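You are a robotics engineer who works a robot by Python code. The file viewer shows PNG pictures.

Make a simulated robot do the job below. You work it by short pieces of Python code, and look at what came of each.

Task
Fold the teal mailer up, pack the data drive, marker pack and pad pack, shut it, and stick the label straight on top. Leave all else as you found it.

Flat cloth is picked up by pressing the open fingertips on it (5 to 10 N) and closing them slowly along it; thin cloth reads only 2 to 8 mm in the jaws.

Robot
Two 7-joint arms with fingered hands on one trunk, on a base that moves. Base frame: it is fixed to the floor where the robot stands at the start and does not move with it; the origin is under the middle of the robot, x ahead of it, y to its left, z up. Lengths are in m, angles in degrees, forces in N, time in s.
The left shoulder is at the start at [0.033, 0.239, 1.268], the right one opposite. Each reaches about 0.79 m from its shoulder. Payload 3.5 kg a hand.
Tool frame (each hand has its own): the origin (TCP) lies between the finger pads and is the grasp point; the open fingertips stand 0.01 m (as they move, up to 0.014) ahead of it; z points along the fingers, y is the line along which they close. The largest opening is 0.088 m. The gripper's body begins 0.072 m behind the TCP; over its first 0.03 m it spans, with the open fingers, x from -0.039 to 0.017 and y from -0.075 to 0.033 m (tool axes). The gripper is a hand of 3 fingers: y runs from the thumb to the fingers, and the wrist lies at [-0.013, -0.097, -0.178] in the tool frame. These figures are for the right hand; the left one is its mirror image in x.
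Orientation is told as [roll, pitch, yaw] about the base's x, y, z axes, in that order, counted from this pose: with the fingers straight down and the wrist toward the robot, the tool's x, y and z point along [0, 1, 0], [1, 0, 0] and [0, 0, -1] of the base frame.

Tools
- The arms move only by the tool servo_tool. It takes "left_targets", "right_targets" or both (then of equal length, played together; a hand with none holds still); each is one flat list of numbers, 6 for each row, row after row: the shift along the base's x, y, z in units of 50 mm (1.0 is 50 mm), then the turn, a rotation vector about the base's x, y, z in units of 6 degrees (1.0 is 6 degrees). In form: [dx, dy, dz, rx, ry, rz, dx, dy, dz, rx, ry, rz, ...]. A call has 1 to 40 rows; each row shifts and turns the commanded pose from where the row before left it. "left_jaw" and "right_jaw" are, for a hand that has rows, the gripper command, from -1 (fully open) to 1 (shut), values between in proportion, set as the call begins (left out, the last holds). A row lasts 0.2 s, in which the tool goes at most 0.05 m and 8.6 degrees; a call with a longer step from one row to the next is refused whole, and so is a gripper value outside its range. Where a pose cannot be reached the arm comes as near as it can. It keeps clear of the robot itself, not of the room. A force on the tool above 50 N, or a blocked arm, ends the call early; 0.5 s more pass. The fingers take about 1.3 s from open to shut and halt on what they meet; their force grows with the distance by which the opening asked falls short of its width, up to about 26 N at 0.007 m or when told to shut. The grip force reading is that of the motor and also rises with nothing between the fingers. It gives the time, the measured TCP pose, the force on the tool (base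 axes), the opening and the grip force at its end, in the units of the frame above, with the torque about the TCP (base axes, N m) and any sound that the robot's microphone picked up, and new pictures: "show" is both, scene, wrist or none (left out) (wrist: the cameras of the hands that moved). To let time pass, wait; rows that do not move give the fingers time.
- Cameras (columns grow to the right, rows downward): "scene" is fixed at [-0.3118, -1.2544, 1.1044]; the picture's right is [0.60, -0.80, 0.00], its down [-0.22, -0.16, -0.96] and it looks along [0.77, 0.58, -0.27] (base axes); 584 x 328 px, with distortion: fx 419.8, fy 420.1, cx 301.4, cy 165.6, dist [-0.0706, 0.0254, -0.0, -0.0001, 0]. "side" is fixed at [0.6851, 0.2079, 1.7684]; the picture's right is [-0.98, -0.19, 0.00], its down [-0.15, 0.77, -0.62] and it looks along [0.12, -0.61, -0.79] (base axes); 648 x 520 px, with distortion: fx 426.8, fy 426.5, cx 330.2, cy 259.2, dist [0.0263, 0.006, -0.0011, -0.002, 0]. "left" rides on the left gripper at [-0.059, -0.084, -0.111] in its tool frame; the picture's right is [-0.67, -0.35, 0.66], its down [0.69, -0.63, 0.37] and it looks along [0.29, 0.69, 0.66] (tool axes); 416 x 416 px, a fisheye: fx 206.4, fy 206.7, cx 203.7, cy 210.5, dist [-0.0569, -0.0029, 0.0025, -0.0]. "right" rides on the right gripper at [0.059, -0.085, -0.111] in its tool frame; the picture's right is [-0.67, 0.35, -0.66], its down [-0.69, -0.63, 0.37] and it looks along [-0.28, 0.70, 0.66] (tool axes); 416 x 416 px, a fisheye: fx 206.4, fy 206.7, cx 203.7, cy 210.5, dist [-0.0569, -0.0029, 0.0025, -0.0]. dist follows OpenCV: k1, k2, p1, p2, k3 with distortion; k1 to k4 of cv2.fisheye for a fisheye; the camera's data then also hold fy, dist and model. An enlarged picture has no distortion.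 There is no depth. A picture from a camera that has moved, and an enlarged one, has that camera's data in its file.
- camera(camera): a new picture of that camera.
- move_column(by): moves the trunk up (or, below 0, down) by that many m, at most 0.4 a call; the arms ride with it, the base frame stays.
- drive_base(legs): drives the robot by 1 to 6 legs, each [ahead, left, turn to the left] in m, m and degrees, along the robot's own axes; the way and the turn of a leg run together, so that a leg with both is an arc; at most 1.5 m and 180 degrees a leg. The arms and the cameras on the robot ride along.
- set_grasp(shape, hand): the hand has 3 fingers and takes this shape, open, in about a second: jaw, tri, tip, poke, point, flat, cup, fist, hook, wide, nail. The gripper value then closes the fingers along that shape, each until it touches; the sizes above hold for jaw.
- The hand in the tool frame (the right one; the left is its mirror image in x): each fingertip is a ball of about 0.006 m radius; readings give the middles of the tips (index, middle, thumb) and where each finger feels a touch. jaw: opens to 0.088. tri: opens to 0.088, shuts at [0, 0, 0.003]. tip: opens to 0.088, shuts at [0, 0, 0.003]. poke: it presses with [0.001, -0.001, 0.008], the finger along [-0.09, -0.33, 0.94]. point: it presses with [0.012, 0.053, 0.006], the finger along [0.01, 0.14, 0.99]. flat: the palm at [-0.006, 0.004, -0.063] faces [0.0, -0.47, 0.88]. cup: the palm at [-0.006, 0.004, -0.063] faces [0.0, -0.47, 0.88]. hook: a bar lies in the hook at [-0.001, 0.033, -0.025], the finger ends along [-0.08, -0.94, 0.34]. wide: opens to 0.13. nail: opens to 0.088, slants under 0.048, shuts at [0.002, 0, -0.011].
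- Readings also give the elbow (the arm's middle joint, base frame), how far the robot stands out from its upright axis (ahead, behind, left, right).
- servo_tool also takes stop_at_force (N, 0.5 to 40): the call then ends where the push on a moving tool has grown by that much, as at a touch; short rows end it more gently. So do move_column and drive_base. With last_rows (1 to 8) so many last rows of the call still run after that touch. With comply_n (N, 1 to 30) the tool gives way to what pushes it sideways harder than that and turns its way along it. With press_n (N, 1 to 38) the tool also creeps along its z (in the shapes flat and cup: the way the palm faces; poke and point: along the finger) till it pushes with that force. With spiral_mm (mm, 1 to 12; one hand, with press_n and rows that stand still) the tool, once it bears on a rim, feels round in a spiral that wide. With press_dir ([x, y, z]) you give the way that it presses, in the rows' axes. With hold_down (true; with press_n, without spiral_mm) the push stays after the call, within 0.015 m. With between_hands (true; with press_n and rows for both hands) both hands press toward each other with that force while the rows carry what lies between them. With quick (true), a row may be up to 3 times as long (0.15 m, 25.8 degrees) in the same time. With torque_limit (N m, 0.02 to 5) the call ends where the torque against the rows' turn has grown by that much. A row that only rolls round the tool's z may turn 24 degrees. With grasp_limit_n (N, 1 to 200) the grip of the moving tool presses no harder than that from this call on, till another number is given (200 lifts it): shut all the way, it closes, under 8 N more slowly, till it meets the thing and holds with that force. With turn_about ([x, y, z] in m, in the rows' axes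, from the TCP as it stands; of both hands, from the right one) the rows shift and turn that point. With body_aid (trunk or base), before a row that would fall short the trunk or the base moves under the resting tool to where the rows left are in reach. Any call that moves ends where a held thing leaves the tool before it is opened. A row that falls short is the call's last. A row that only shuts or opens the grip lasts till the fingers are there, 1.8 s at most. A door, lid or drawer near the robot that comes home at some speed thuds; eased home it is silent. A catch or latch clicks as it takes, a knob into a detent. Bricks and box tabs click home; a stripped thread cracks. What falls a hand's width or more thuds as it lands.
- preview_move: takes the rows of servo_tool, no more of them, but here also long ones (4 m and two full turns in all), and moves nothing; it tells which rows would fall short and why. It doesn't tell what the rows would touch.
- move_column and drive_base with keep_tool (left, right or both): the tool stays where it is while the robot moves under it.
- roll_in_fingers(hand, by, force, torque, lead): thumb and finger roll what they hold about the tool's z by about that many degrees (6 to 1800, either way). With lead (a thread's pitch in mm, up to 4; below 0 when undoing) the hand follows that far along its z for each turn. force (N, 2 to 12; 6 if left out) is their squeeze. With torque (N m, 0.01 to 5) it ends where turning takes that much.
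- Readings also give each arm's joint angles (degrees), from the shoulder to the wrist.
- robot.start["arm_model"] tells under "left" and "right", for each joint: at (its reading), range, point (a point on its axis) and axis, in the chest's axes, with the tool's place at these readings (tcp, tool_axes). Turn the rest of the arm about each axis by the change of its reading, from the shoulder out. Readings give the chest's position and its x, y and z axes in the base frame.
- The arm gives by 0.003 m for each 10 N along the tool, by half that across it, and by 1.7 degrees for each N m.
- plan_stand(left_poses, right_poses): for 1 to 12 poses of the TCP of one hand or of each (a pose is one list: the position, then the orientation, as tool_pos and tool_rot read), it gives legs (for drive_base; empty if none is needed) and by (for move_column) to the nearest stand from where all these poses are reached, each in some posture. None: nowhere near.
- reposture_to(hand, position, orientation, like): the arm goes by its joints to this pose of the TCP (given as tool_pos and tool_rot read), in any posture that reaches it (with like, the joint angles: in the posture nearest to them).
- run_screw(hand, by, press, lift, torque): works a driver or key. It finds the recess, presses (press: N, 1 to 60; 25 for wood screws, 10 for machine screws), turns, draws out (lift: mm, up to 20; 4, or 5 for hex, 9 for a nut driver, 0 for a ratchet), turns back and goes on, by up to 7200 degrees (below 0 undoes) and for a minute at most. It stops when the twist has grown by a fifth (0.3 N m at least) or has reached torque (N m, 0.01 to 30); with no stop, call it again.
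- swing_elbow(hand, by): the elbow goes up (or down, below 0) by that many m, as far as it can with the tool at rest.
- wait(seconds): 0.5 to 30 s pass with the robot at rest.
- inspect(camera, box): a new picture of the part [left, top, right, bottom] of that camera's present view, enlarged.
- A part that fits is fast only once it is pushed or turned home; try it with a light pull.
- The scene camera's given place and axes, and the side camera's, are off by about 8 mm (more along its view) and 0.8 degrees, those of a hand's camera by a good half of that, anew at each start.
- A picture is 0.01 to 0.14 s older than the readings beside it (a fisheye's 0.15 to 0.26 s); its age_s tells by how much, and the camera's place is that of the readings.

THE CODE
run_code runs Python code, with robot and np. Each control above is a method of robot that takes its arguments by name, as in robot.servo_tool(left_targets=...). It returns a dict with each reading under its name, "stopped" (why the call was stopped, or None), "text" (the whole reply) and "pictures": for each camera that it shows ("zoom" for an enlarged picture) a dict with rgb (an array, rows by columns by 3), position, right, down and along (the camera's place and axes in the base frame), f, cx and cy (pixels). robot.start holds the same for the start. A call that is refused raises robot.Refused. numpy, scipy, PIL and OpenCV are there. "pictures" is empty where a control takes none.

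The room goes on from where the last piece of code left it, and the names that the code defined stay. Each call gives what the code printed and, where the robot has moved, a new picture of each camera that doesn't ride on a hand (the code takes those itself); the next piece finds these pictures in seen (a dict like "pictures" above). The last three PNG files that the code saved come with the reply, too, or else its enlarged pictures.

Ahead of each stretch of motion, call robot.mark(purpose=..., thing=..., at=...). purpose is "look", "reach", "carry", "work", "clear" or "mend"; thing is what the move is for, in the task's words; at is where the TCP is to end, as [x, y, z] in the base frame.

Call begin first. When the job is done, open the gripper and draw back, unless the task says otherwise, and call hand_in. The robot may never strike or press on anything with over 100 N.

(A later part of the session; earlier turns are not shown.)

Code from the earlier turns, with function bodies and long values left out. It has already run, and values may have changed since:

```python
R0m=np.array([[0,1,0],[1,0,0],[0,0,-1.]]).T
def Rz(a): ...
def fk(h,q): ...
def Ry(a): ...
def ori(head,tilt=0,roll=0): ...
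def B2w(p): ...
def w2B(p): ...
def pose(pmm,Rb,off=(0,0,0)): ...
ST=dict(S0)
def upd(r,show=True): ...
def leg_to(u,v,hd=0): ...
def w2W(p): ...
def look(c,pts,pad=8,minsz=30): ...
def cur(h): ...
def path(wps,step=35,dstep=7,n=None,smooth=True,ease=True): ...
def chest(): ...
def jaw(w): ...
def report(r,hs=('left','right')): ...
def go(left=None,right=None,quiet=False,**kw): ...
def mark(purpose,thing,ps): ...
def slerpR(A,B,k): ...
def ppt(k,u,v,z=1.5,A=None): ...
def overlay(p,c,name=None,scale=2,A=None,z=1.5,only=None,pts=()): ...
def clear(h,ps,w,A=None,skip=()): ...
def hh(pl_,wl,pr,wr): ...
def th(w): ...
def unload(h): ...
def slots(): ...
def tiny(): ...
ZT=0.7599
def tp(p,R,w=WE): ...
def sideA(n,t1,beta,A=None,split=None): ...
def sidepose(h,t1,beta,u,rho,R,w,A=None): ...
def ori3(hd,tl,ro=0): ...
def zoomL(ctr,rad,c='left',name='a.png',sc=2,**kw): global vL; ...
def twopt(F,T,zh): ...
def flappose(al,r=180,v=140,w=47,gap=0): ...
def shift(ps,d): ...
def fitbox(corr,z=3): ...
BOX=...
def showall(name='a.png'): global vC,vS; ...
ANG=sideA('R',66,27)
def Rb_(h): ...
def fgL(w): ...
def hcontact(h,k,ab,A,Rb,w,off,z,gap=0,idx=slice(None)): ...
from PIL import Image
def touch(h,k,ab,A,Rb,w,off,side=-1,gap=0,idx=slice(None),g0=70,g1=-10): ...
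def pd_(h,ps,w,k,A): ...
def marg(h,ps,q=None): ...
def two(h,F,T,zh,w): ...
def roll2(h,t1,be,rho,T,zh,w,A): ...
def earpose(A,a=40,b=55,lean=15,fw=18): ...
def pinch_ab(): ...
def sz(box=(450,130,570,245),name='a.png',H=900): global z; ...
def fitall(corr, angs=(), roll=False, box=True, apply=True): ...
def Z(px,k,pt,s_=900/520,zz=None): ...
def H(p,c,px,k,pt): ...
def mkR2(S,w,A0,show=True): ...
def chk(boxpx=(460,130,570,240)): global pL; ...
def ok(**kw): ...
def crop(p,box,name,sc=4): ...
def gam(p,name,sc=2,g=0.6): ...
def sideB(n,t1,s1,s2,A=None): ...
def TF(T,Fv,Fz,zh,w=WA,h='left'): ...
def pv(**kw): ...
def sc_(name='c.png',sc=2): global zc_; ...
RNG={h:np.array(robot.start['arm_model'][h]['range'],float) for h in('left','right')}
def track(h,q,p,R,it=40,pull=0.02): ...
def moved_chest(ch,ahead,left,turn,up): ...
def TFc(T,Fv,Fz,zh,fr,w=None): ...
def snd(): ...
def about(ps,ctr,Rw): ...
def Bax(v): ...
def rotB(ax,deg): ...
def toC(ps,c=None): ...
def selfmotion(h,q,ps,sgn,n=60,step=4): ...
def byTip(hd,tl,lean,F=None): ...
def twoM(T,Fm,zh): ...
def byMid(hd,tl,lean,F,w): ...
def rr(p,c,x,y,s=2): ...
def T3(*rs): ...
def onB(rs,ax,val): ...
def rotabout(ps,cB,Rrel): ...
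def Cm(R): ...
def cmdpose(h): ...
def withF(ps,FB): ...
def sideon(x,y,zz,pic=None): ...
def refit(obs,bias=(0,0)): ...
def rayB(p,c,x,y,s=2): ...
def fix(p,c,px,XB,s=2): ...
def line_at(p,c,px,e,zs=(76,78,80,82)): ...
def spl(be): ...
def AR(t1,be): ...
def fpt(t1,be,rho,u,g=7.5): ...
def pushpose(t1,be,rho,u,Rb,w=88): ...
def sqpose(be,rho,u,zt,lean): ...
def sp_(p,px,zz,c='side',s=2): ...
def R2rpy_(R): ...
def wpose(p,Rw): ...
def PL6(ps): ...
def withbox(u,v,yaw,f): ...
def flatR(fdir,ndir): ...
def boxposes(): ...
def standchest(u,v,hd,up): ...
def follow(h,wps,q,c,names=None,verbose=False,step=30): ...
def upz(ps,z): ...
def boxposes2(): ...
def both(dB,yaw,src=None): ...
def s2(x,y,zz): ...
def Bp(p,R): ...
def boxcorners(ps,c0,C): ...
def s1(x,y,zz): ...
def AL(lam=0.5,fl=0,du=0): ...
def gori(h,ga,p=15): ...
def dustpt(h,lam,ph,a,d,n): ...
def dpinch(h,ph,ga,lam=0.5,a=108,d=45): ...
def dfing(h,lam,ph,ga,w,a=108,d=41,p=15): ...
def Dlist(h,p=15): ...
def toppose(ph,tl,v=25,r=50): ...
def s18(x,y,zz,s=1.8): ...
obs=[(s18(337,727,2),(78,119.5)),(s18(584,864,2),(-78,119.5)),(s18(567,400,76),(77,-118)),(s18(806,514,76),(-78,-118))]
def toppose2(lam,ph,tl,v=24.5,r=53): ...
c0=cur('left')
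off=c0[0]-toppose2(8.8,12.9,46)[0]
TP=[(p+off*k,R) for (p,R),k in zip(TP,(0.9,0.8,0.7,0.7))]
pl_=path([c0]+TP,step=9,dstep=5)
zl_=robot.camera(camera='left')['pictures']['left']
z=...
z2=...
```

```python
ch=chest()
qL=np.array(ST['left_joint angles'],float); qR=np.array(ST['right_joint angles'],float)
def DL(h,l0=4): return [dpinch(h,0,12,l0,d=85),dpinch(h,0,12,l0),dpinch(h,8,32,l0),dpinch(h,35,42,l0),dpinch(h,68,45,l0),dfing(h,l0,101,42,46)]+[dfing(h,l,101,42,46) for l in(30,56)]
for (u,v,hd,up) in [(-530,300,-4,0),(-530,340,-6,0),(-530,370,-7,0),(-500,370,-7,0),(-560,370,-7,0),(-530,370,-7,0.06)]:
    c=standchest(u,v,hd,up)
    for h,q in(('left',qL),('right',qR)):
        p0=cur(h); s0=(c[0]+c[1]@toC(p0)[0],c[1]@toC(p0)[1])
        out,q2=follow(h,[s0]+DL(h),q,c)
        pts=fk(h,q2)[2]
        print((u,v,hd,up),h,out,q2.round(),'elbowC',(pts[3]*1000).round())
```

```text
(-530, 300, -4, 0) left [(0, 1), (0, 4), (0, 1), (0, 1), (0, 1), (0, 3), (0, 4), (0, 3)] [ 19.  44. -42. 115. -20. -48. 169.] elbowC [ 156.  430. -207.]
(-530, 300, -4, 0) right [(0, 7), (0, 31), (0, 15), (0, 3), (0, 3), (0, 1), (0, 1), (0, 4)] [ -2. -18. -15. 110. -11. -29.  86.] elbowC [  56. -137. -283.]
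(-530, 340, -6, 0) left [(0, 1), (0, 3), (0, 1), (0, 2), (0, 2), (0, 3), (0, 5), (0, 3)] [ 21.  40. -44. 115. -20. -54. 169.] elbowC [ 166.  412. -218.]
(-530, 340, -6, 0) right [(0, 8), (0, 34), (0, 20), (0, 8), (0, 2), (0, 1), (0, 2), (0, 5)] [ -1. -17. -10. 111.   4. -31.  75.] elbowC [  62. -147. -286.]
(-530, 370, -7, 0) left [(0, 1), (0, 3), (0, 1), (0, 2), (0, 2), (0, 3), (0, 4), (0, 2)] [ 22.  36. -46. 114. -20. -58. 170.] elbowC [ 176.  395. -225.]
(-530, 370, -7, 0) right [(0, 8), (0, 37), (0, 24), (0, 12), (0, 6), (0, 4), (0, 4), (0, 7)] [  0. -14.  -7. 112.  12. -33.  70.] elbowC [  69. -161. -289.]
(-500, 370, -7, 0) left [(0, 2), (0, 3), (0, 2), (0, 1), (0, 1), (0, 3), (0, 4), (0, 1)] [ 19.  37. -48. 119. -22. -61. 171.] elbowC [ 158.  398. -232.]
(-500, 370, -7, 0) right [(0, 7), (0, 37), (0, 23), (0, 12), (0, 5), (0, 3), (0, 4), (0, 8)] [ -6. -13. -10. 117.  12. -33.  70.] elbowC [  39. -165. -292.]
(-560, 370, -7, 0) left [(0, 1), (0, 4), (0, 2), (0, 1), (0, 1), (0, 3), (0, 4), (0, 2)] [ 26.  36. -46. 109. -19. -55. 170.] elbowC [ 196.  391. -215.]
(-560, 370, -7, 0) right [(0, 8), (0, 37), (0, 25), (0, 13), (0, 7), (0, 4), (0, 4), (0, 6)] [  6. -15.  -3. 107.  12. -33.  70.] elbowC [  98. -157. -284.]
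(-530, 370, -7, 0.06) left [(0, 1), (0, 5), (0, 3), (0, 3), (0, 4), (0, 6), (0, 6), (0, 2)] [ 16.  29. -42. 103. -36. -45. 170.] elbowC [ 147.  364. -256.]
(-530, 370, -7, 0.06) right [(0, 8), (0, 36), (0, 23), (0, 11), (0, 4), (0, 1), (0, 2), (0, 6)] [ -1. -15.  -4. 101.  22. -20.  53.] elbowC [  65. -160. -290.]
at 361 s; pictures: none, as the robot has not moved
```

```python
rng=np.random.default_rng(0)
def allik(h,ps,c,n=40):
    lo,hi=RNG[h].T; P_,R_=toC(ps,c); out=[]
    for i in range(n):
        q0=np.array([rng.uniform(-20,70),rng.uniform(-10,80),rng.uniform(-90,60),rng.uniform(70,130),rng.uniform(-150,150),rng.uniform(-150,150),rng.uniform(-160,160)])
        q,e,er,m,pts=track(h,q0,P_,R_,it=70,pull=0.0)
        if e<1 and er<0.5: out.append((q,m,pts[3]*1000))
    out.sort(key=lambda t:-abs(t[2][1]))
    return out
c=standchest(-530,330,-6,0)
for h in('left','right'):
    for i in(1,4,7):
        print(h,i)
        o=allik(h,DL(h)[i],c,n=30)
        for q,m,e in o[::2]: print('   ',q.round(),round(m),e.round())
```

```text
left 1
    [ 61.  63. -70.  81.  27.  15. 125.] 47 [263. 457. -29.]
    [  63.   63.  -72.   81. -141.  -15.  -51.] 23 [264. 456. -24.]
    [ 54.  60. -56.  80. -13.  13. 159.] 13 [257. 455. -59.]
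    [ 51.  58. -52.  80. -27.  14. 170.] 2 [255. 454. -69.]
    [ 73.  64. -89.  81.  57.  22. 100.] 58 [274. 450.  11.]
    [  85.   63. -108.   81.   71.   33.   90.] 39 [286. 434.  47.]
    [  38.   41.  -18.   79.  -92.   36. -159.] 13 [ 246.  410. -155.]
    [  37.   37.  -12.   79. -100.   41. -160.] 12 [ 246.  394. -169.]
    [ 36.  22.   7.  79.  90. -60.  44.] 45 [ 252.  333. -202.]
    [ 38.  14.  16.  79.  86. -69.  43.] 37 [ 258.  300. -208.]
    [ 54.  -8.  56.  80.  70. -99.  36.] 15 [ 292.  183. -170.]
    [ 100.   -2.  138.   80.   20. -113.   -5.] 9 [348. 148.  30.]
left 4
    [ 54.  60. -67. 112. 144.  63. -19.] 20 [255. 456. -60.]
    [ 62.  62. -77. 112. 143.  65. -12.] 21 [265. 454. -31.]
    [ 36.  48. -41. 111. 151.  55. -43.] 13 [ 224.  435. -150.]
    [ 23.  25. -16. 110.   9. -50. 126.] 34 [ 190.  351. -241.]
    [ 21.  10.  -5. 110.  16. -49. 102.] 33 [ 178.  282. -267.]
    [ 20.  -2.   4. 110.  21. -51.  85.] 21 [ 173.  227. -272.]
    [ 25. -20.  21. 110.  29. -55.  59.] 3 [ 175.  136. -250.]
left 7
    [  45.   55.  -76.  116.  -16.  -73. -155.] 17 [ 238.  449. -112.]
    [ 48.  56. -79. 116. 123.  75. -14.] 28 [ 245.  448. -103.]
    [  67.   55. -103.  116.   -8.  -87. -133.] 28 [289. 427. -39.]
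    [  1.   1.  -9. 114.  12. -34.  86.] 24 [  75.  241. -300.]
    [  0. -10.  -2. 114.  25. -36.  65.] 13 [  70.  191. -296.]
    [  0. -17.   3. 114.  32. -39.  53.] 6 [  70.  157. -288.]
    [  1. -18.   4. 114.  34. -40.  50.] 5 [  71.  149. -285.]
right 1
    [  61.   57.  -67.   87.  -60.   -6. -140.] 32 [ 277. -434.  -44.]
    [  58.   56.  -63.   87.  -48.   -4. -155.] 17 [ 275. -434.  -53.]
    [ 54.  54. -56.  87.  38.  -3. 114.] 57 [ 270. -432.  -73.]
    [  95.   55. -122.   87.  101.   40.   66.] 25 [ 312. -386.   80.]
    [ 38.  36. -22.  86.  79. -30.  61.] 58 [ 252. -380. -170.]
    [ 35.  19.  -1.  86.  76. -50.  54.] 42 [ 247. -312. -212.]
    [  35.   12.    6.   86. -136.   57. -159.] 13 [ 247. -283. -220.]
    [ 47. -15.  44.  87.  64. -86.  38.] 8 [ 263. -150. -192.]
right 4
    [  58.   49.  -70.  110.    4.  -78. -164.] 8 [ 290. -405.  -77.]
    [ 57.  49. -69. 110. 141.  77. -28.] 23 [ 289. -405.  -80.]
    [  64.   51.  -77.  111.    6.  -79. -157.] 15 [ 299. -404.  -53.]
    [ 35.  33. -39. 110.  -2. -66. 161.] 11 [ 240. -366. -193.]
    [ 22.   2. -12. 109.  -1. -52. 112.] 25 [ 179. -232. -269.]
right 7
    [  46.   42.  -75.  113.  -10.  -84. -159.] 13 [ 264. -389. -147.]
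    [ 51.  43. -81. 113. 121.  88. -25.] 31 [ 277. -387. -129.]
    [  76.   40. -109.  113.   10. -104. -124.] 31 [ 334. -347.  -33.]
    [ 11.  15. -33. 112. -24. -49. 144.] 28 [ 127. -296. -283.]
    [  -0.  -14.  -14.  111.  159.   31. -110.] 5 [  65. -161. -290.]
    [ -2. -22.  -9. 111.   6. -30.  67.] 1 [  58. -124. -278.]
at 361 s; pictures: none, as the robot has not moved
```

```python
def labpick(tilt=76,ins=12,head=2.7):
    near=np.array([(0.6037+0.6002)/2-0.002,(-0.1939-0.117)/2,0.8445]); R=Rz(head)@Ry(-tilt)@R0m
    return (near+Rz(head)@np.array([ins/1000,0,0])-R@np.array([0,0,0.003]),R)
def labplace(tilt=76,ins=12): return pose((57.5-(115-ins)*np.cos(np.radians(90-tilt)),0,77+(115-ins)*np.sin(np.radians(90-tilt))),ori(0,tilt),(0,0,3))
def bestm(h,ps,c,n=14):
    o=allik(h,ps,c,n)
    o=[t for t in o if abs(t[2][1])>230]
    if not o: return None
    t=max(o,key=lambda t:t[1]); return round(t[1]),t[0].round().tolist(),t[2].round().tolist()
tuckR=pose((-72,0,100),ori(0,12),th(88))
for st in [(-530,330,-6,0),(-530,330,-6,-0.08),(-530,330,-6,-0.16),(-560,360,-6,-0.08),(-560,360,-6,-0.16)]:
    c=standchest(*st); print(st)
    print('  pick',bestm('left',labpick(),c)); print('  place',bestm('left',labplace(),c)); print('  tuck',bestm('right',tuckR,c))
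r=robot.plan_stand(left_poses=[PL6(labpick()),PL6(labplace())]); print(r['text'])
```

```text
(-530, 330, -6, 0)
  pick (52, [-8.0, 37.0, -6.0, 92.0, 58.0, 60.0, -56.0], [24.0, 423.0, -241.0])
  place (40, [32.0, 19.0, -62.0, 88.0, -65.0, -83.0, 132.0], [220.0, 300.0, -240.0])
  tuck None
(-530, 330, -6, -0.08)
  pick (31, [-4.0, 8.0, 28.0, 109.0, 22.0, 14.0, -17.0], [41.0, 296.0, -297.0])
  place (41, [30.0, 19.0, -53.0, 103.0, -63.0, -73.0, 113.0], [213.0, 304.0, -243.0])
  tuck None
(-530, 330, -6, -0.16)
  pick (23, [-15.0, 56.0, 4.0, 121.0, -53.0, -60.0, 128.0], [1.0, 491.0, -167.0])
  place (29, [44.0, 27.0, -59.0, 115.0, -39.0, -88.0, 108.0], [272.0, 327.0, -184.0])
  tuck (22, [121.0, 33.0, -100.0, 99.0, -142.0, 83.0, -100.0], [313.0, -235.0, 190.0])
(-560, 360, -6, -0.08)
  pick (37, [-5.0, 29.0, 6.0, 107.0, -87.0, -40.0, 129.0], [39.0, 389.0, -264.0])
  place (41, [52.0, 24.0, -73.0, 94.0, -37.0, -98.0, 131.0], [298.0, 299.0, -162.0])
  tuck (49, [101.0, 33.0, -91.0, 95.0, 70.0, -86.0, 123.0], [350.0, -266.0, 96.0])
(-560, 360, -6, -0.16)
  pick (25, [-1.0, 21.0, 18.0, 119.0, 107.0, 24.0, -104.0], [59.0, 357.0, -278.0])
  place (38, [39.0, 15.0, -48.0, 105.0, 89.0, 71.0, -121.0], [255.0, 272.0, -217.0])
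  tuck (47, [84.0, 27.0, -53.0, 95.0, 70.0, -117.0, 110.0], [359.0, -266.0, 12.0])
legs: []
by: 0.0
at 361 s; pictures: scene, side
```

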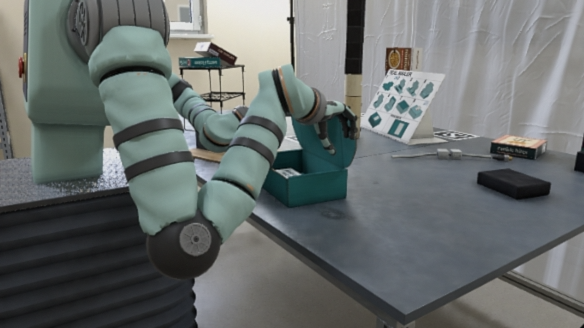

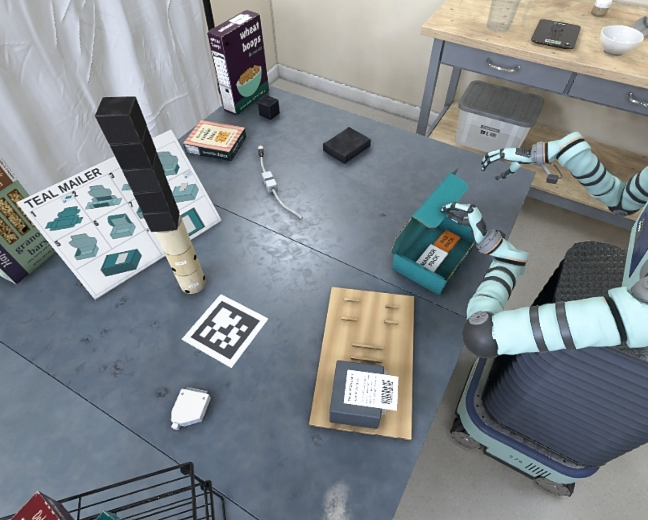

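```python
p0=cur('left'); p1=shift(p0,(2,0,26))
L=[p0]+path([p0,shift(p0,(1,0,10)),p1],n=7)
print(ok(left=L))
mark('clear','mailer front flap',p1)
r=go(left=L,left_jaw=-1,grasp_limit_n=200)
z=look('side',np.array([B2w(np.array(p,float)) for p in [(-120,-200,0),(-120,200,0),(120,-200,0),(120,200,0),(0,-200,290),(0,200,290)]]))
overlay(z,'side','a.png',scale=1.6,A=AL(4,45,0),only=['lid','flap','dustL','dustR','front','spL','spR'])
```

```text
True
t 368.6 stopped None
left B [  6.7  25.7 235.9] z [ 0.97  0.05 -0.22] y [0.22 0.01 0.98] F_B [ 0.  -0.8  0. ] w 0.0791 grip 0.0 q [  61.   33.  -83.  114.  -22. -114.  134.]
    tips [[19.4, 21.2, 283.5], [19.4, 36.5, 284.2], [-3.0, 25.6, 186.5]]
right B [ -19.1 -238.   170.5] z [ 0.45  0.14 -0.88] y [0.83 0.29 0.47] F_B [-0.3 -0.1  0.4] w 0.0398 grip 0.0 q [  5.  28.   0. 142.  42. -81.  38.]
    tips [[2.4, -226.0, 180.3], [7.0, -238.5, 178.9], [-40.3, -245.5, 156.0]]
   | left joints allow a turn about the tool's z of: [170.0, -80.0]
at 369 s; pictures: scene, side, a.png
```

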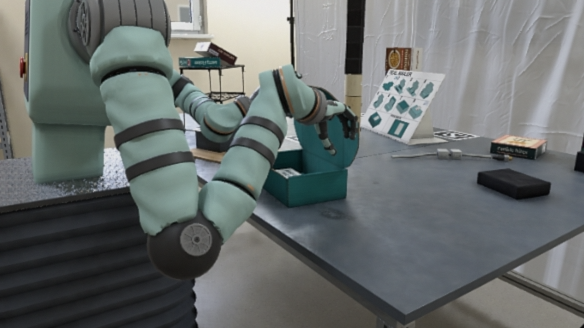

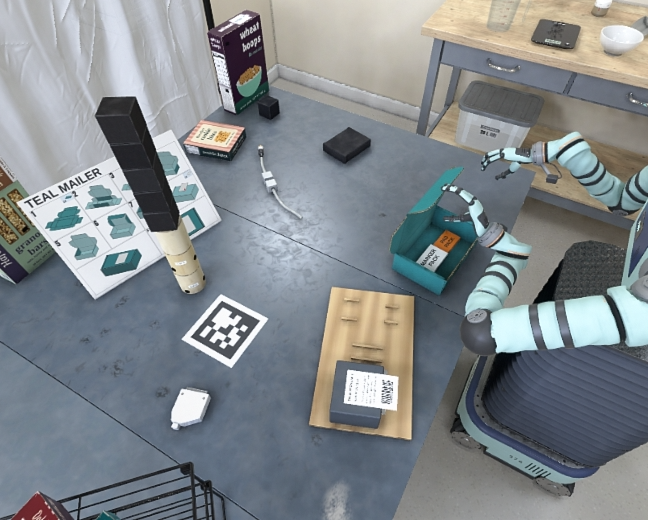

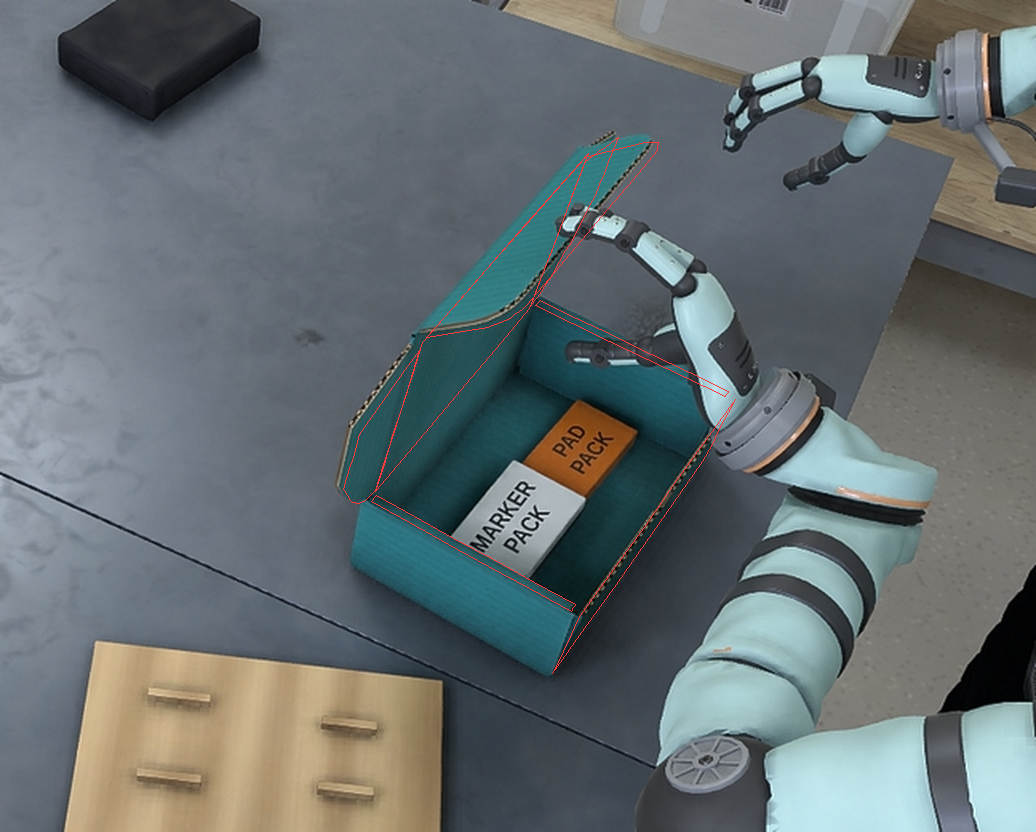

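```python
leg=leg_to(-0.55,0.345,-6); print(leg)
ch=chest(); c=standchest(-550,345,-6,0); pe=c[0]+c[1]@toC(cur('left'))[0]; print(w2B(pe).round(), w2B(c[0]+c[1]@toC(cur('right'))[0]).round())
mark('reach','mailer dust flaps',pe)
r=upd(robot.drive_base(legs=[leg]),False); report(r); print(ST['robot x, y, heading'], w2W(np.array([*ST['robot x, y, heading'][:2],ZT])))
ch=chest()
z=look('side',np.array([B2w(np.array(p,float)) for p in [(-100,-180,0),(-100,180,0),(100,-180,0),(100,180,0),(30,-170,290),(30,170,250)]]))
gam(z,'a.png',2,0.7)
```

```text
[-0.09388371837077027, 0.03703160564612436, -6.6481956051964275]
[-83.  -3. 236.] [-139. -262.  171.]
t 370.7 stopped None
left B [-84.6  -2.2 236.3] z [ 0.97 -0.06 -0.22] y [ 0.22 -0.01  0.97] F_B [ 0.5 -0.3 -0.6] w 0.0791 grip 0.0 q [  61.   33.  -83.  114.  -22. -114.  134.]
    tips [[-72.2, -8.0, 283.9], [-70.5, 7.2, 284.5], [-94.6, -1.4, 187.0]]
right B [-139.6 -261.3  169.3] z [ 0.46  0.09 -0.88] y [0.86 0.19 0.47] F_B [0.1 0.7 0.1] w 0.0398 grip 0.0 q [  5.  28.   0. 142.  42. -81.  38.]
    tips [[-116.9, -251.8, 179.1], [-113.7, -264.8, 177.7], [-161.6, -266.2, 154.8]]
[-0.0217, -0.4004, -25.1] [-546.0546  342.6218    0.0198]
at 371 s; pictures: scene, side, a.png
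```

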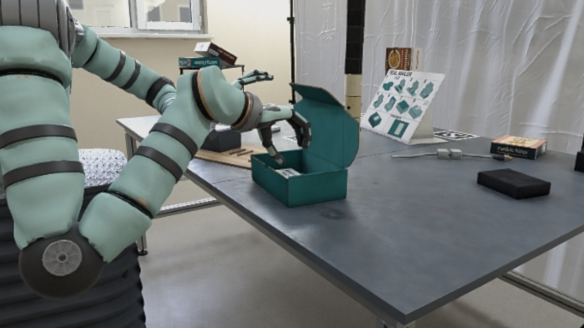

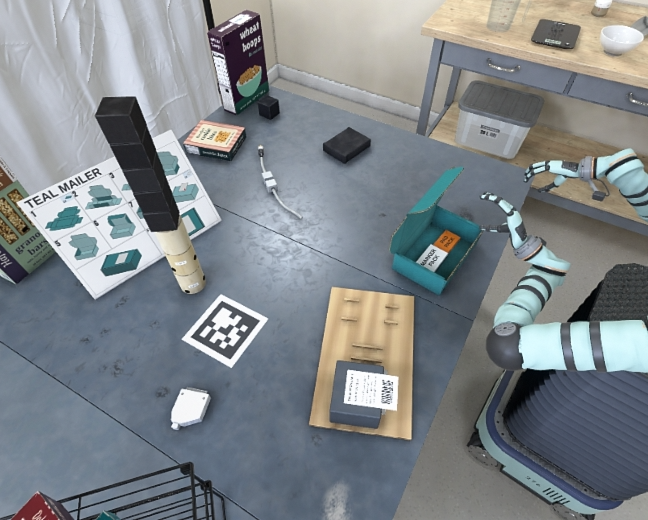

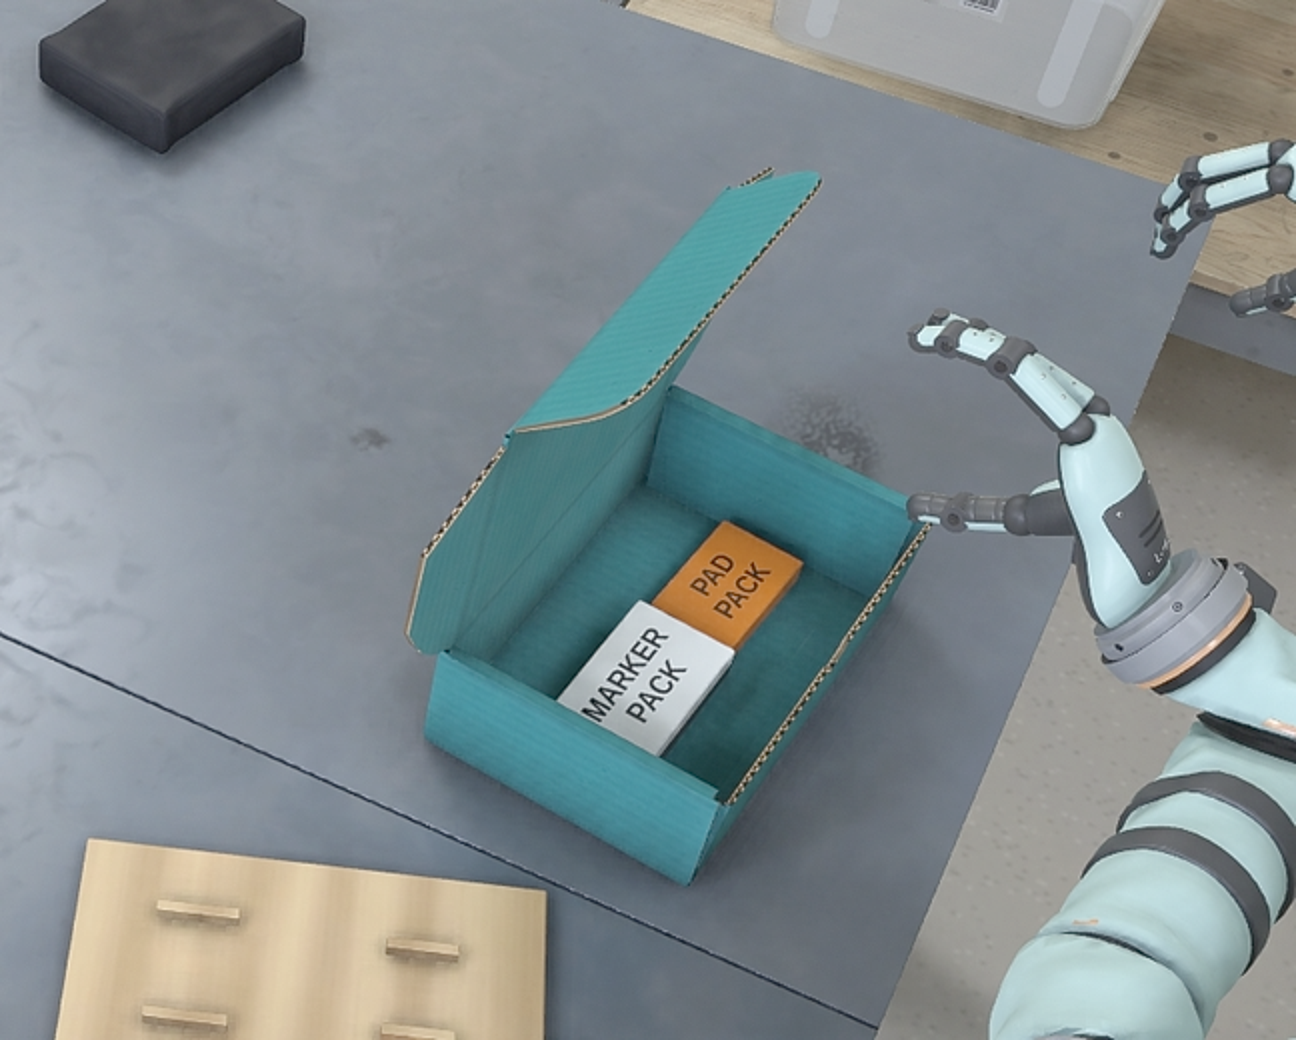

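```python
ANG.update(lid=2,flap=45)
corr=[Z((426,736),'base',(78,119.5,2),2),Z((690,884),'base',(-78,119.5,2),2),Z((673,387),'base',(78,-118,76),2),
      Z((424,556),'dustL',(269,169,1.5),2),Z((405,632),'dustL',(214,169,1.5),2),Z((503,447),'dustL',(291,107.5,1.5),2),
      Z((771,168),'dustR',(269,-169,1.5),2),Z((506,436),'lid',(298,107.5,0),2),Z((729,187),'lid',(298,-107.5,0),2),Z((821,180),'flap',(363,-85,1.5),2)]
x=fitall(corr,('lid','flap','dustL','dustR'),apply=False)
z2=look('scene',np.array([B2w(np.array(p,float)) for p in [(-100,-180,0),(-100,180,0),(100,-180,0),(100,180,0),(30,-170,290),(30,170,290)]]))
overlay(z2,'scene','b.png',scale=2,A=AL(x[4],x[5],0),only=['lid','flap','dustL','dustR','front','outR','back'])
pl=robot.camera(camera='left')['pictures']['left']; pr=robot.camera(camera='right')['pictures']['right']
a=overlay(pl,'left',None,2,A=AL(x[4],x[5],0),only=['lid','flap','dustL','dustR','front','outR','back']); b=overlay(pr,'right',None,2,A=AL(x[4],x[5],0),only=['lid','flap','dustL','dustR','front','outR','back'])
im=Image.new('RGB',(1664,832)); im.paste(a,(0,0)); im.paste(b,(832,0)); im.save('c.png')
```

```text
du,dv,dyaw,roll [-1.  -1.2 -0.5  0. ] {'lid': 1.7, 'flap': 44.5, 'dustL': -1.9, 'dustR': -1.8} res [0.4 1.7 2.3 0.3 1.3 1.5 1.1 0.6 1.  1.4]
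at 374 s; pictures: b.png, c.png
```

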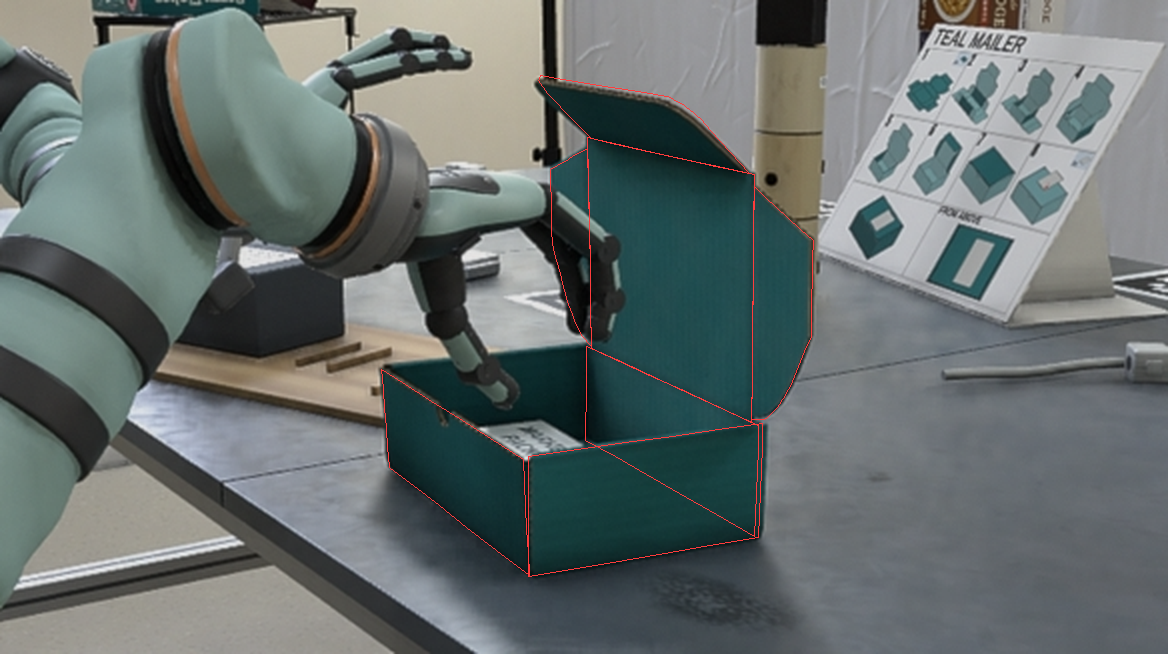

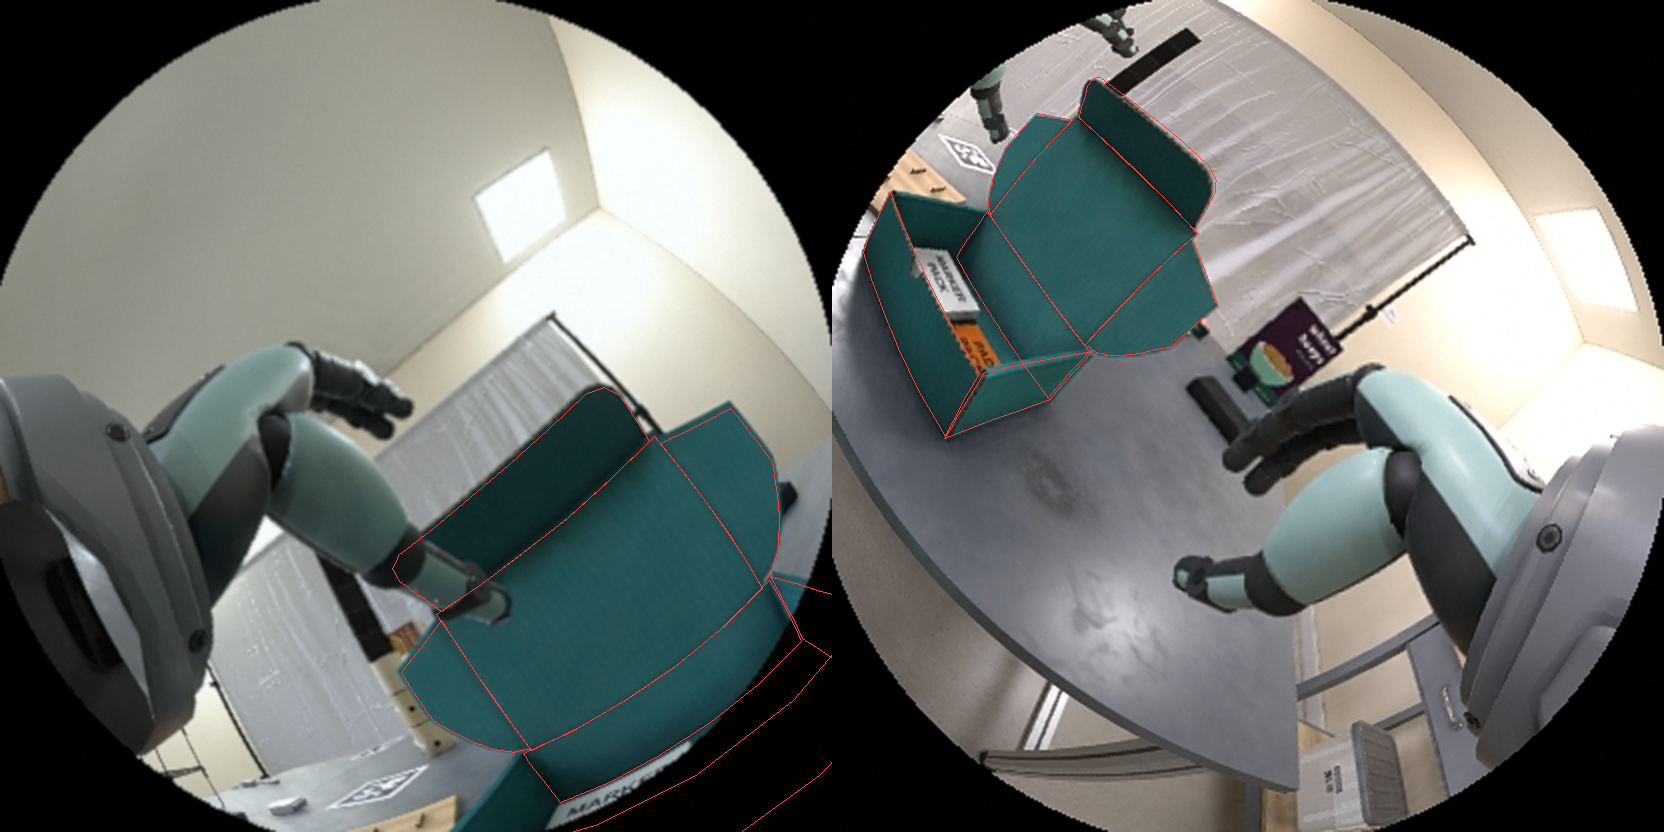

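```python
ANG.update(lid=1.7,flap=44.5,dustL=0,dustR=0); BOX['yaw']-=0.25
l0=1.7
def approach(h):
    s=1 if h=='left' else -1
    p0=cur(h); pre=dpinch(h,0,12,l0,d=88); g=dpinch(h,0,12,l0)
    mid=Bp((-30,s*150,215) if h=='left' else (-40,-245,180),slerpR(p0[1],pre[1],0.55))
    mid2=Bp((45,s*212,187),slerpR(p0[1],pre[1],0.92))
    return [p0,mid,mid2,pre,g]
AP={h:approach(h) for h in('left','right')}
PL=path(AP['left'],step=38,dstep=7.5); n=len(PL); PR=path(AP['right'],n=n); print(n)
for h,P in(('left',PL),('right',PR)):
    print(h,[list(clear(h,p,40 if i>3 else 80,skip=('base',)).items())[0] for i,p in enumerate(P)])
print(ok(left=PL,right=PR))
ARC=[(0,12),(8,24),(20,35),(32,44),(50,46),(68,46)]
def seq(h): return [dpinch(h,f,g,l0) for f,g in ARC]+[dfing(h,l0,103,42,46)]+[dfing(h,l,103,42,46) for l in(15,30,45,56)]
print(pv(left=AP['left'][1:]+seq('left'),right=AP['right'][1:]+seq('right')))
for h in('left','right'):
    for l in(l0,15,30,45,56):
        print(h,l,clear(h,dfing(h,l,103,42,46),46,AL(l,44.5,103),skip=('base','dustL','dustR')),pd_(h,dfing(h,l,103,42,46),46,'dustL' if h=='left' else 'dustR',AL(l,44.5,103)))
print(hh(dfing('left',30,103,42,46),46,dfing('right',30,103,42,46),46))
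```

```text
18
left [('flap', (85, 23)), ('flap', (79, 23)), ('flap', (73, 23)), ('flap', (66, 23)), ('flap', (71, 23)), ('flap', (67, 12)), ('flap', (64, 12)), ('flap', (64, 12)), ('flap', (66, 12)), ('dustL', (63, 23)), ('dustL', (50, 23)), ('dustL', (41, 23)), ('dustL', (35, 12)), ('dustL', (36, 12)), ('dustL', (40, 12)), ('dustL', (30, 0)), ('dustL', (14, 0)), ('dustL', (17, 0))]
right [('table', (145, 0)), ('table', (145, 0)), ('table', (145, 0)), ('table', (146, 0)), ('dustR', (156, 14)), ('dustR', (145, 12)), ('dustR', (133, 12)), ('dustR', (119, 12)), ('dustR', (106, 12)), ('dustR', (92, 12)), ('dustR', (78, 12)), ('dustR', (65, 12)), ('dustR', (52, 12)), ('dustR', (41, 12)), ('dustR', (33, 12)), ('dustR', (24, 0)), ('dustR', (11, 0)), ('dustR', (17, 0))]
True
every row is in reach
left 1.7 {'lid': (33, 12), 'flap': (45, 13), 'spL': (93, 23)} [ 29.1754  30.3694  32.2131  34.6064  37.4506  40.6187  43.9136  47.4954  46.4954  53.0286  60.4762  68.5511  -0.2884   4.4257   9.1397  13.8538  18.5679
  23.282   23.282   27.6291  32.5577  37.9136  43.5735   2.9708   7.9875  13.0042  18.0209  23.0376  28.0543  28.0543  32.6181  37.1819  41.935   47.4929
  43.8546  52.7367  63.7124  75.9673  89.0227  46.4905  55.2397  66.0431  78.1399  91.0609 100.5387 118.1452 138.772  152.5386 137.8888 157.0959]
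left 15 {'lid': (31, 12), 'flap': (43, 14), 'spL': (80, 23)} [ 27.4811  28.3006  29.9013  32.1703  34.986   38.229   41.6408  45.306   44.306   51.0124  58.6197  66.8332  -0.7325   3.8687   8.47    13.0713  17.6726
  22.2739  22.2739  26.489   31.6268  37.4392  43.699    3.2054   8.1723  13.1393  18.1062  23.0731  28.0401  28.0401  32.4811  36.9222  41.4362  46.5934
  43.7061  52.1181  62.7697  74.8028  87.7028  45.0226  53.4882  64.1402  76.1532  89.027   98.6969 116.3514 137.025  150.8213 138.1876 157.3535]
left 30 {'lid': (29, 12), 'flap': (41, 15), 'spL': (59, 23)} [ 26.2076  27.105   28.8034  31.1776  34.0971  37.4451  41.0673  44.8111  43.8111  50.6689  58.3959  66.7037  -1.1857   3.2754   7.7365  12.1975  16.6586
  21.1197  21.1197  24.9188  29.9017  35.8849  42.5142   3.4314   8.3212  13.211   18.1008  22.9906  27.8804  27.8804  32.077   36.2736  40.7081  45.8843
  44.4062  53.0361  63.3704  75.1618  87.8787  44.7182  53.0146  63.5559  75.4964  88.3217  98.177  115.8731 136.5861 150.4073 140.158  159.2567]
left 45 {'lid': (27, 13), 'spL': (33, 23), 'inL': (34, 23)} [ 26.9567  28.0601  29.9244  32.425   35.4371  38.8515  42.5795  46.4846  45.4846  52.4167  60.1787  68.5007  -1.5585   2.7578   7.074   11.3903  15.7066
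  20.0228  20.0228  23.2821  27.5118  33.1024  39.5765   3.602    8.3974  13.1928  17.9883  22.7837  27.5792  27.5792  31.4352  35.3231  40.0177  45.6187
  43.1038  53.2668  64.7495  77.022   89.7904  45.2029  54.1032  64.694   76.5902  89.3731  99.355  117.073  137.8062 151.6397 140.4854 159.7758]
left 56 {'spL': (12, 23), 'inL': (13, 23), 'outL': (14, 24)} [ 28.7051  29.9921  31.9624  34.5042  37.5091  40.8826  44.5473  48.4421  47.4421  54.2174  61.6888  69.6998  -1.7659   2.447    6.6599  10.8728  15.0856
  19.2985  19.2985  22.2243  25.582   30.4386  36.3764   3.6848   8.4038  13.1228  17.8418  22.5609  27.2799  27.2799  30.8383  34.5137  39.2301  44.9089
  40.4539  51.0203  63.1291  76.1241  89.6571  44.4336  53.9889  65.3278  77.7487  90.8483 100.8181 118.5816 139.3572 153.2167 133.8691 152.6972]
right 1.7 {'lid': (33, 12), 'flap': (45, 13), 'spR': (93, 23)} [ 29.1754  30.3694  32.2131  34.6064  37.4506  40.6187  43.9136  47.4954  46.4954  53.0286  60.4762  68.5511  -0.2884   4.4257   9.1397  13.8538  18.5679
  23.282   23.282   27.6291  32.5577  37.9136  43.5735   2.9708   7.9875  13.0042  18.0209  23.0376  28.0543  28.0543  32.6181  37.1819  41.935   47.4929
  43.8546  52.7367  63.7124  75.9673  89.0227  46.4905  55.2397  66.0431  78.1399  91.0609 100.5387 118.1452 138.772  152.5386 137.8888 157.0959]
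right 15 {'lid': (31, 12), 'flap': (43, 14), 'spR': (80, 23)} [ 27.4811  28.3006  29.9013  32.1703  34.986   38.229   41.6408  45.306   44.306   51.0124  58.6197  66.8332  -0.7325   3.8687   8.47    13.0713  17.6726
  22.2739  22.2739  26.489   31.6268  37.4392  43.699    3.2054   8.1723  13.1393  18.1062  23.0731  28.0401  28.0401  32.4811  36.9222  41.4362  46.5934
  43.7061  52.1181  62.7697  74.8028  87.7028  45.0226  53.4882  64.1402  76.1532  89.027   98.6969 116.3514 137.025  150.8213 138.1876 157.3535]
right 30 {'lid': (29, 12), 'flap': (41, 15), 'spR': (59, 23)} [ 26.2076  27.105   28.8034  31.1776  34.0971  37.4451  41.0673  44.8111  43.8111  50.6689  58.3959  66.7037  -1.1857   3.2754   7.7365  12.1975  16.6586
  21.1197  21.1197  24.9188  29.9017  35.8849  42.5142   3.4314   8.3212  13.211   18.1008  22.9906  27.8804  27.8804  32.077   36.2736  40.7081  45.8843
  44.4062  53.0361  63.3704  75.1618  87.8787  44.7182  53.0146  63.5559  75.4964  88.3217  98.177  115.8731 136.5861 150.4073 140.158  159.2567]
right 45 {'lid': (27, 13), 'spR': (33, 23), 'inR': (34, 23)} [ 26.9567  28.0601  29.9244  32.425   35.4371  38.8515  42.5795  46.4846  45.4846  52.4167  60.1787  68.5007  -1.5585   2.7578   7.074   11.3903  15.7066
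  20.0228  20.0228  23.2821  27.5118  33.1024  39.5765   3.602    8.3974  13.1928  17.9883  22.7837  27.5792  27.5792  31.4352  35.3231  40.0177  45.6187
  43.1038  53.2668  64.7495  77.022   89.7904  45.2029  54.1032  64.694   76.5902  89.3731  99.355  117.073  137.8062 151.6397 140.4854 159.7758]
right 56 {'spR': (12, 23), 'inR': (13, 23), 'outR': (14, 24)} [ 28.7051  29.9921  31.9624  34.5042  37.5091  40.8826  44.5473  48.4421  47.4421  54.2174  61.6888  69.6998  -1.7659   2.447    6.6599  10.8728  15.0856
  19.2985  19.2985  22.2243  25.582   30.4386  36.3764   3.6848   8.4038  13.1228  17.8418  22.5609  27.2799  27.2799  30.8383  34.5137  39.2301  44.9089
  40.4539  51.0203  63.1291  76.1241  89.6571  44.4336  53.9889  65.3278  77.7487  90.8483 100.8181 118.5816 139.3572 153.2167 133.8691 152.6972]
125
at 376 s; pictures: scene, side
```

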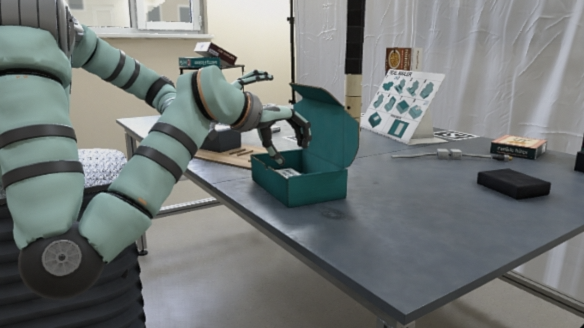

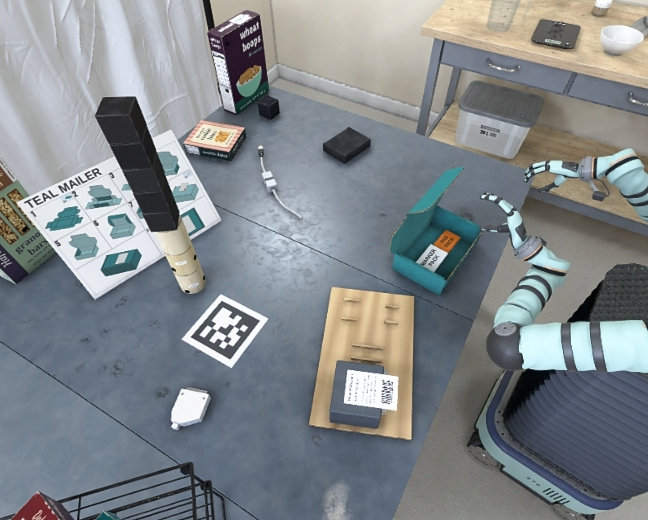

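```python
mark('reach','mailer dust flaps',PL[-1])
r=go(left=PL,right=PR,left_jaw=jaw(40),right_jaw=jaw(40))
z=look('side',np.array([B2w(np.array(p,float)) for p in [(-100,-220,0),(-100,220,0),(100,-220,0),(100,220,0),(30,-220,290),(30,220,250)]]))
overlay(z,'side','a.png',scale=1.6,only=['lid','flap','dustL','dustR'])
pl=robot.camera(camera='left')['pictures']['left']; pr=robot.camera(camera='right')['pictures']['right']
a=overlay(pl,'left',None,2,only=['lid','flap','dustL','dustR','back']); b=overlay(pr,'right',None,2,only=['lid','flap','dustL','dustR','back'])
im=Image.new('RGB',(1664,832)); im.paste(a,(0,0)); im.paste(b,(832,0)); im.save('c.png')
print(w2B(np.array(ST['left_elbow'])).round(),w2B(np.array(ST['right_elbow'])).round())
```

```text
t 380.7 stopped None
left B [ 73.2 155.2 184.3] z [ 0.2  -0.94 -0.26] y [ 0.98  0.21 -0.  ] F_B [0.2 0.3 0.4] w 0.0394 grip 0.0 q [ 59.  56. -60.  74.  -8.  15. 155.]
    tips [[99.4, 157.2, 187.5], [98.7, 159.9, 174.7], [47.0, 147.8, 183.5]]
right B [  73.2 -154.4  186.1] z [ 0.2   0.94 -0.27] y [ 0.98 -0.21  0.  ] F_B [ 0.8 -0.6  0.1] w 0.0398 grip 0.0 q [ 39.  13.   8.  81.  76. -58.  48.]
    tips [[99.4, -156.0, 189.7], [98.6, -158.0, 176.4], [47.5, -146.8, 185.4]]
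   | left joints allow a turn about the tool's z of: [60.0, -30.0]
   | right joints allow a turn about the tool's z of: [110.0, -70.0]
[-320.  408.  298.] [-338. -314.  146.]
at 381 s; pictures: scene, side, a.png, c.png
```

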